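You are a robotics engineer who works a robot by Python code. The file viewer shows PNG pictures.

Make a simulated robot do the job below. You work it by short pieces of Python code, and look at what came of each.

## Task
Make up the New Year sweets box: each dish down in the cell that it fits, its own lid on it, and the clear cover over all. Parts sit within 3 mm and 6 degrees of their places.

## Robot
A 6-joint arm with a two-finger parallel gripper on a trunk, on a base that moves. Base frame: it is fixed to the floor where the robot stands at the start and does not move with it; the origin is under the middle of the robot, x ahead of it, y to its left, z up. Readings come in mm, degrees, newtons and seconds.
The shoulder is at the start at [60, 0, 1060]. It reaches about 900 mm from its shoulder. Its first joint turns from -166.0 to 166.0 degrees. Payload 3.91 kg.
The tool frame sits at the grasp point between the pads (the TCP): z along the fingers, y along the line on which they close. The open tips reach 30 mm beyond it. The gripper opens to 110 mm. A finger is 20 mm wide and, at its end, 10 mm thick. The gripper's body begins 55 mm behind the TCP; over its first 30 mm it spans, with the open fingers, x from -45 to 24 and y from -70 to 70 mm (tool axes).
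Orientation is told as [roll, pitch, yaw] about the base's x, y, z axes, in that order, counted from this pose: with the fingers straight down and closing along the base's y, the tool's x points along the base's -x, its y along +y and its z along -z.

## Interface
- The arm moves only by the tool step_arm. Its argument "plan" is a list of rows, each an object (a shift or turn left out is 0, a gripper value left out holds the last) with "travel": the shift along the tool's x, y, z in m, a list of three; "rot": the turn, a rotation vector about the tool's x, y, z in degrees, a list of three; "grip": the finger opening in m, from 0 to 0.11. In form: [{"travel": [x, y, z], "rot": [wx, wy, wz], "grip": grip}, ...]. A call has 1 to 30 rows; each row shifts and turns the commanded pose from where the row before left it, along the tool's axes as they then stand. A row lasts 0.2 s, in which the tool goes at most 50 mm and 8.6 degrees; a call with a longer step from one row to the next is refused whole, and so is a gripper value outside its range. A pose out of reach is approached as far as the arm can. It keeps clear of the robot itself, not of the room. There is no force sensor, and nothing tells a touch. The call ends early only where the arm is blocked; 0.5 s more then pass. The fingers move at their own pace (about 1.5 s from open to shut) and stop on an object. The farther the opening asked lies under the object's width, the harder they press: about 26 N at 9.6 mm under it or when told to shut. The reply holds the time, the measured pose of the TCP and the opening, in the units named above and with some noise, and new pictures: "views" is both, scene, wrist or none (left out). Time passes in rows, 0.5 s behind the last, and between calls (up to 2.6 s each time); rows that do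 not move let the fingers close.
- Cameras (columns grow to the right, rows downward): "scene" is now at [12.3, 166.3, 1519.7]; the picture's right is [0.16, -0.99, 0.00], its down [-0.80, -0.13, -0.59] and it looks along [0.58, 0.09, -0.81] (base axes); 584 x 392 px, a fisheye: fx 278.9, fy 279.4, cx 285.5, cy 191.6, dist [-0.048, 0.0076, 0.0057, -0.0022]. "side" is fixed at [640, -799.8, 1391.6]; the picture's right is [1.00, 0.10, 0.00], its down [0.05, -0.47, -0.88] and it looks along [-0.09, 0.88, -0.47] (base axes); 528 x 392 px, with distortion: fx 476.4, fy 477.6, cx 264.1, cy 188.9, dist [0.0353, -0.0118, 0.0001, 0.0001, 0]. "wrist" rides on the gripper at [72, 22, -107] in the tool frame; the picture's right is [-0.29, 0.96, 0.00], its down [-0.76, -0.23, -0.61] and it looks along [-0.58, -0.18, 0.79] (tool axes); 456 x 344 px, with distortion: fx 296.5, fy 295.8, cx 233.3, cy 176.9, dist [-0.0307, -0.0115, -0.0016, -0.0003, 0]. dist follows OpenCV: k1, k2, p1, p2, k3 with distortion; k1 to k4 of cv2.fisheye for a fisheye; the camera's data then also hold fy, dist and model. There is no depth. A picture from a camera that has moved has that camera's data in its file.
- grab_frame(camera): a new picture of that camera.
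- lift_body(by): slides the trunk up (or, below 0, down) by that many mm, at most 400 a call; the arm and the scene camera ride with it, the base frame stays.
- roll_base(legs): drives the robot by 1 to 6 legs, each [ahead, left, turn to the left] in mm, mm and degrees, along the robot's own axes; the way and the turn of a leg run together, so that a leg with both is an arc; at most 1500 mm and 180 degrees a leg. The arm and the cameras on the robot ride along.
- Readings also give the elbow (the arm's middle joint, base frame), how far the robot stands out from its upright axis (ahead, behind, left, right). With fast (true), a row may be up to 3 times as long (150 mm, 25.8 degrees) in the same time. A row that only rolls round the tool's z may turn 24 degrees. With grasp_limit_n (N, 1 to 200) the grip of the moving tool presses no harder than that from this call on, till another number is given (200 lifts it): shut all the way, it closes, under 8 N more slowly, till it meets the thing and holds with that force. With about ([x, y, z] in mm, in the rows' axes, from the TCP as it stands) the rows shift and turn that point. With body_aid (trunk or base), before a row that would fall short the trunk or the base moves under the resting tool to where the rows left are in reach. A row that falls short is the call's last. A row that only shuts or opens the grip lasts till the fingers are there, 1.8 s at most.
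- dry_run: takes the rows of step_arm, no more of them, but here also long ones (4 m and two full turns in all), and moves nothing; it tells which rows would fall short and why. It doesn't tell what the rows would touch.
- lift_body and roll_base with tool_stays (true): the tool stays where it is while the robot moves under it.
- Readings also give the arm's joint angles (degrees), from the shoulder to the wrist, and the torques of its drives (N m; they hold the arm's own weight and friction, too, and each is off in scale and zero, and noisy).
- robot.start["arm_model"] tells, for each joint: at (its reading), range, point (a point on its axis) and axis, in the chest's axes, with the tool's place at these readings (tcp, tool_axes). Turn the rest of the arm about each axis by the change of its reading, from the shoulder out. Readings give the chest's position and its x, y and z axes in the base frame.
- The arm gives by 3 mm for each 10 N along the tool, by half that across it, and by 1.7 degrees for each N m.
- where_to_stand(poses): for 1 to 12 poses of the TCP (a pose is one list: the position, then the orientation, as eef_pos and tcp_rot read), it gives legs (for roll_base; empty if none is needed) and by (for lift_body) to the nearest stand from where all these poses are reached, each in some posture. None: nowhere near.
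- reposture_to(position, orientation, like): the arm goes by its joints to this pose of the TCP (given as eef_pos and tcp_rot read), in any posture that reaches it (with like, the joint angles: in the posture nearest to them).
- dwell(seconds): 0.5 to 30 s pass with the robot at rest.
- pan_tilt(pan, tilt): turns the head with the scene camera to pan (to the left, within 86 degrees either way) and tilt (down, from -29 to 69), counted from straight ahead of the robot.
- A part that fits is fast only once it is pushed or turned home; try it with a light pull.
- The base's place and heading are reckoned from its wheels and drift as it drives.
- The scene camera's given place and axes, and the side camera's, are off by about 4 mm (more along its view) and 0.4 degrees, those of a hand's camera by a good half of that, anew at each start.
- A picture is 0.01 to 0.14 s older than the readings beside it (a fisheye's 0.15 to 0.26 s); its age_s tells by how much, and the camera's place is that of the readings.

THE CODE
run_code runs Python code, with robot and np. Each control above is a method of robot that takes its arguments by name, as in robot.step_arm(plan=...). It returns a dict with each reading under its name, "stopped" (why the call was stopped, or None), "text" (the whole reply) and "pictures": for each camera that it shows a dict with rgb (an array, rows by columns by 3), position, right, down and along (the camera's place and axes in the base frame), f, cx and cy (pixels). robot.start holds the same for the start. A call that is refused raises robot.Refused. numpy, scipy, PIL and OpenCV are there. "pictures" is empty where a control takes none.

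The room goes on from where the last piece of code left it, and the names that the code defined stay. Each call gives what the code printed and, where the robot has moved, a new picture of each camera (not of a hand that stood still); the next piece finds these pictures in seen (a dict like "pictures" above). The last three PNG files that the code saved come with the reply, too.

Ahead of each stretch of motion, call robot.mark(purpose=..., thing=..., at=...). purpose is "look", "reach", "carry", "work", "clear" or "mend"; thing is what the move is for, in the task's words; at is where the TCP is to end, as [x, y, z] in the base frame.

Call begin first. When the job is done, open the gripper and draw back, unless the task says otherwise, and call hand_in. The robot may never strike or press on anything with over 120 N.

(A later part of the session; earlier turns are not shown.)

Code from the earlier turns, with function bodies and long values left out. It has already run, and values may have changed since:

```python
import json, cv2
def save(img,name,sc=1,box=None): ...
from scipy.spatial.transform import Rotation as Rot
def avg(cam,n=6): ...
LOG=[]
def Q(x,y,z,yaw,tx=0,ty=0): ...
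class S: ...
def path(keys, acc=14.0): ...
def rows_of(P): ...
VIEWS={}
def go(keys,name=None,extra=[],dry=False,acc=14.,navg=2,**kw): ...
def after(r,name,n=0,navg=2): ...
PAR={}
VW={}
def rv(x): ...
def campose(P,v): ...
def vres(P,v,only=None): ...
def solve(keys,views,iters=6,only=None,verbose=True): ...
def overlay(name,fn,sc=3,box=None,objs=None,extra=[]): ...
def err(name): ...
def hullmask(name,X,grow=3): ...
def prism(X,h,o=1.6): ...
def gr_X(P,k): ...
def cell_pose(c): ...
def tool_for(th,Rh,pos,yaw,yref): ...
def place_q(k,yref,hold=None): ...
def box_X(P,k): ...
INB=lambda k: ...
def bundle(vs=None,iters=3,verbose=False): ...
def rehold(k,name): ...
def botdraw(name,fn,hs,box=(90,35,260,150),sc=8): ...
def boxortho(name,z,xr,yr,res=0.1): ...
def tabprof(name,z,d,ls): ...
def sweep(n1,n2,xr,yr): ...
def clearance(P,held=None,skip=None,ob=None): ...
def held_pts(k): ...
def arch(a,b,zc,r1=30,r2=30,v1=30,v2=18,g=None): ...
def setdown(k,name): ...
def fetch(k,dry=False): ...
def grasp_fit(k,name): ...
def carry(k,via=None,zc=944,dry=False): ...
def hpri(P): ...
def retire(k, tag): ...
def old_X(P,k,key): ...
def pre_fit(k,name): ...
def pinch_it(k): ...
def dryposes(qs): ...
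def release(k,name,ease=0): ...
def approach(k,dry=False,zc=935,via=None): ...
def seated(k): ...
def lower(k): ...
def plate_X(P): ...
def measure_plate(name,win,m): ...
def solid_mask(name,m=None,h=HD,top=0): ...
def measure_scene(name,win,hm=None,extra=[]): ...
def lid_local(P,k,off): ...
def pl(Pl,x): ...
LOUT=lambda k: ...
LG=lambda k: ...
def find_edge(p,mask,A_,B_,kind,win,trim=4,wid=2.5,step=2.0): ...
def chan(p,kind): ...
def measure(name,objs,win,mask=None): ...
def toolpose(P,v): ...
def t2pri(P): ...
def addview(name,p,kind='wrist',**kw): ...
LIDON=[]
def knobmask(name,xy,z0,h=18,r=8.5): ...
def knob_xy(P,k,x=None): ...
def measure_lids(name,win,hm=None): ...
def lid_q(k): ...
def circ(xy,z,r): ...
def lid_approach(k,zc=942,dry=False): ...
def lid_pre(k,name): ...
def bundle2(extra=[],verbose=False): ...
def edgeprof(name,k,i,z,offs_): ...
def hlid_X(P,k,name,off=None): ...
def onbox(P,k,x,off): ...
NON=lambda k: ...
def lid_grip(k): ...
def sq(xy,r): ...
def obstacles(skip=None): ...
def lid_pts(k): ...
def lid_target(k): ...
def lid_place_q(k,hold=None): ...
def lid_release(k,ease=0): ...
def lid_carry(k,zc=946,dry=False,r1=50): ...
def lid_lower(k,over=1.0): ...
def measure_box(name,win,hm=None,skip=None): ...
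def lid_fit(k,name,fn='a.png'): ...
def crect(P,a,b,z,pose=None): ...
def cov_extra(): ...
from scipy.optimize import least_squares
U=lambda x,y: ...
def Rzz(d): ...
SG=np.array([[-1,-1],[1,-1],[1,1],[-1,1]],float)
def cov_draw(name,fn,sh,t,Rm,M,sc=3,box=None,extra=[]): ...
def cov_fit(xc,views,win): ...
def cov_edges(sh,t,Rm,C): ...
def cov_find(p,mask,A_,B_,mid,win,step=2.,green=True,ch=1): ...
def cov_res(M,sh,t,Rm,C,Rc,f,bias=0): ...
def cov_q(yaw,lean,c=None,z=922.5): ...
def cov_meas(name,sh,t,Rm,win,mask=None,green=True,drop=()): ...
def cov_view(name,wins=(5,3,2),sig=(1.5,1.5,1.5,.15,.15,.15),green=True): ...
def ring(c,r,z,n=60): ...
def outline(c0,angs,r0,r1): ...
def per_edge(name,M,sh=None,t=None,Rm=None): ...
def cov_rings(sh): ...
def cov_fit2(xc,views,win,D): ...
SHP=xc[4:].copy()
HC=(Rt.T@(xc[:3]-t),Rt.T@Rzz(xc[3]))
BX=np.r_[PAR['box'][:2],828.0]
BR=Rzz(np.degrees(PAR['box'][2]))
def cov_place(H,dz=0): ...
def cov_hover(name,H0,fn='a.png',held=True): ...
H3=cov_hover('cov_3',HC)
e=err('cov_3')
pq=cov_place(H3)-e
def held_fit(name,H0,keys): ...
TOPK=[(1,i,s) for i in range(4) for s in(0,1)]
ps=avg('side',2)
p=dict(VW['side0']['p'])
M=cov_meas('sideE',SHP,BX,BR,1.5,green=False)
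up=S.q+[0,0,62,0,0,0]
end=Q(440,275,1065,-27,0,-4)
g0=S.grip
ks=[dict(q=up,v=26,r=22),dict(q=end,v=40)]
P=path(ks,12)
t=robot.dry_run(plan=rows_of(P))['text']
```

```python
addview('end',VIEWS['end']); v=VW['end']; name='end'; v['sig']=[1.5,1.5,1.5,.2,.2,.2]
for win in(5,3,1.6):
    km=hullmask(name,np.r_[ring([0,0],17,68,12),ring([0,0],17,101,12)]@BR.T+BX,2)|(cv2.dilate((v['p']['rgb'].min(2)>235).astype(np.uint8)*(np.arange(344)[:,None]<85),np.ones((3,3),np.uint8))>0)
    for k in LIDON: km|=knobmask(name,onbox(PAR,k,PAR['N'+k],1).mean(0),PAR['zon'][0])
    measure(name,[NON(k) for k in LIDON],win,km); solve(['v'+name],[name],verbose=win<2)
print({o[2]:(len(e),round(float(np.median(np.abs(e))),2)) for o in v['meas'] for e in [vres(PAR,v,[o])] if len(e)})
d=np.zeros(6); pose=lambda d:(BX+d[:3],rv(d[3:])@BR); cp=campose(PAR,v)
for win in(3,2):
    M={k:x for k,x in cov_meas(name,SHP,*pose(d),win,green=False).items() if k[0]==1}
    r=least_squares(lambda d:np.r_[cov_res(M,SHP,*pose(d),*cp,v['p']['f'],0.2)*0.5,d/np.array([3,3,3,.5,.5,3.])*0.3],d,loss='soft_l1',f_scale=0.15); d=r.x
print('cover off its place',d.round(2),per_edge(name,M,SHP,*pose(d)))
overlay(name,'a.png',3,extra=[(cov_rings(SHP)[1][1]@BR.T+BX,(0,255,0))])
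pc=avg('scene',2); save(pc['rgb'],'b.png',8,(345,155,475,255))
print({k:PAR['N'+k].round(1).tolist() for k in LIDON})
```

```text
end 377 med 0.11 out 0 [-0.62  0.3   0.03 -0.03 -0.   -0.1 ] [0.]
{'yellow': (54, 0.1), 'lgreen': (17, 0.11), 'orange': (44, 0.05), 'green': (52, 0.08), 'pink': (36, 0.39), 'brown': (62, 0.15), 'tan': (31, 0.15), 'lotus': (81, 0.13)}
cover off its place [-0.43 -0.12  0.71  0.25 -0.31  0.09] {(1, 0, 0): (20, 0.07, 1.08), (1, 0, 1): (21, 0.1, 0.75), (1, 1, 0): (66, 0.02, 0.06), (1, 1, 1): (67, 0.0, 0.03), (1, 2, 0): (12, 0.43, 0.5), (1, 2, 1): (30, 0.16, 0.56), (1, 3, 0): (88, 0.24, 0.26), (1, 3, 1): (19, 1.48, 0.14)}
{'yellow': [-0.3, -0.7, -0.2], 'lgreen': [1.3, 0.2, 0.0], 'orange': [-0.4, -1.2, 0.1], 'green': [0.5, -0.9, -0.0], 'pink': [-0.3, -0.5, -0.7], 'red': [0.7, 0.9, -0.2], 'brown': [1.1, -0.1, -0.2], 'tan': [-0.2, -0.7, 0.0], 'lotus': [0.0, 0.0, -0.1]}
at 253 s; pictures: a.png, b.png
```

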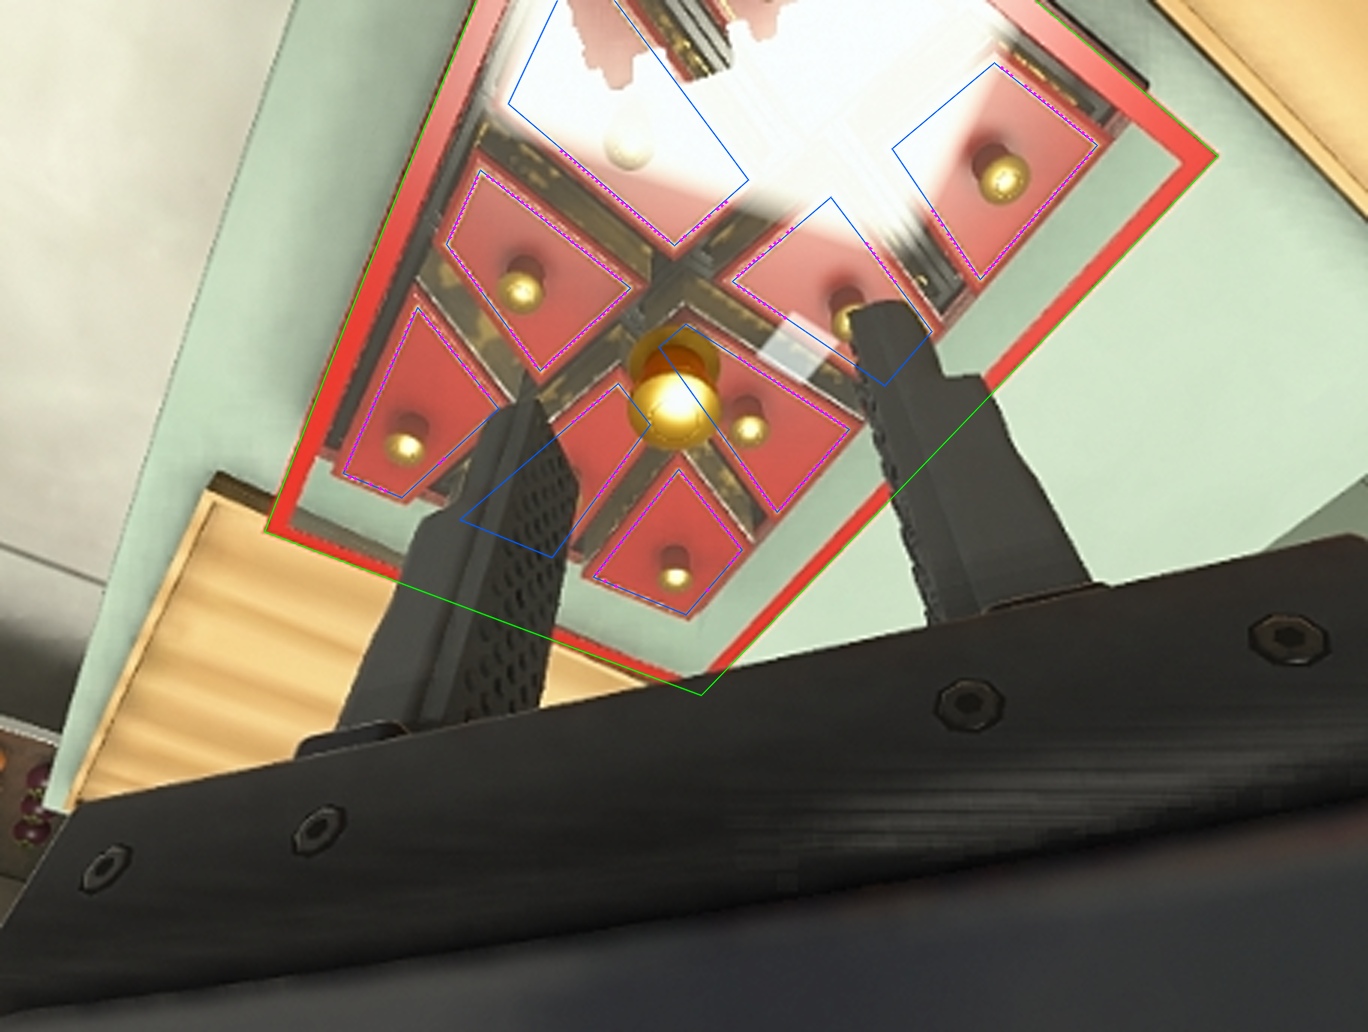

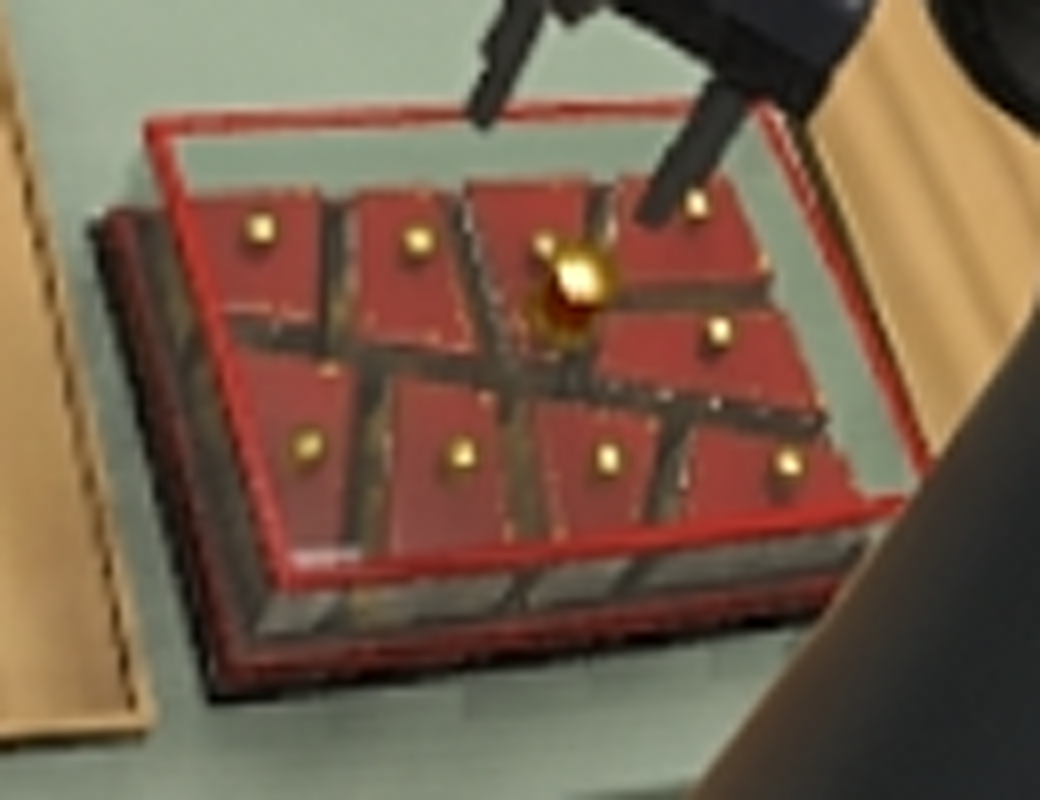

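Request:
hand_in()

```text
Handed in.
```

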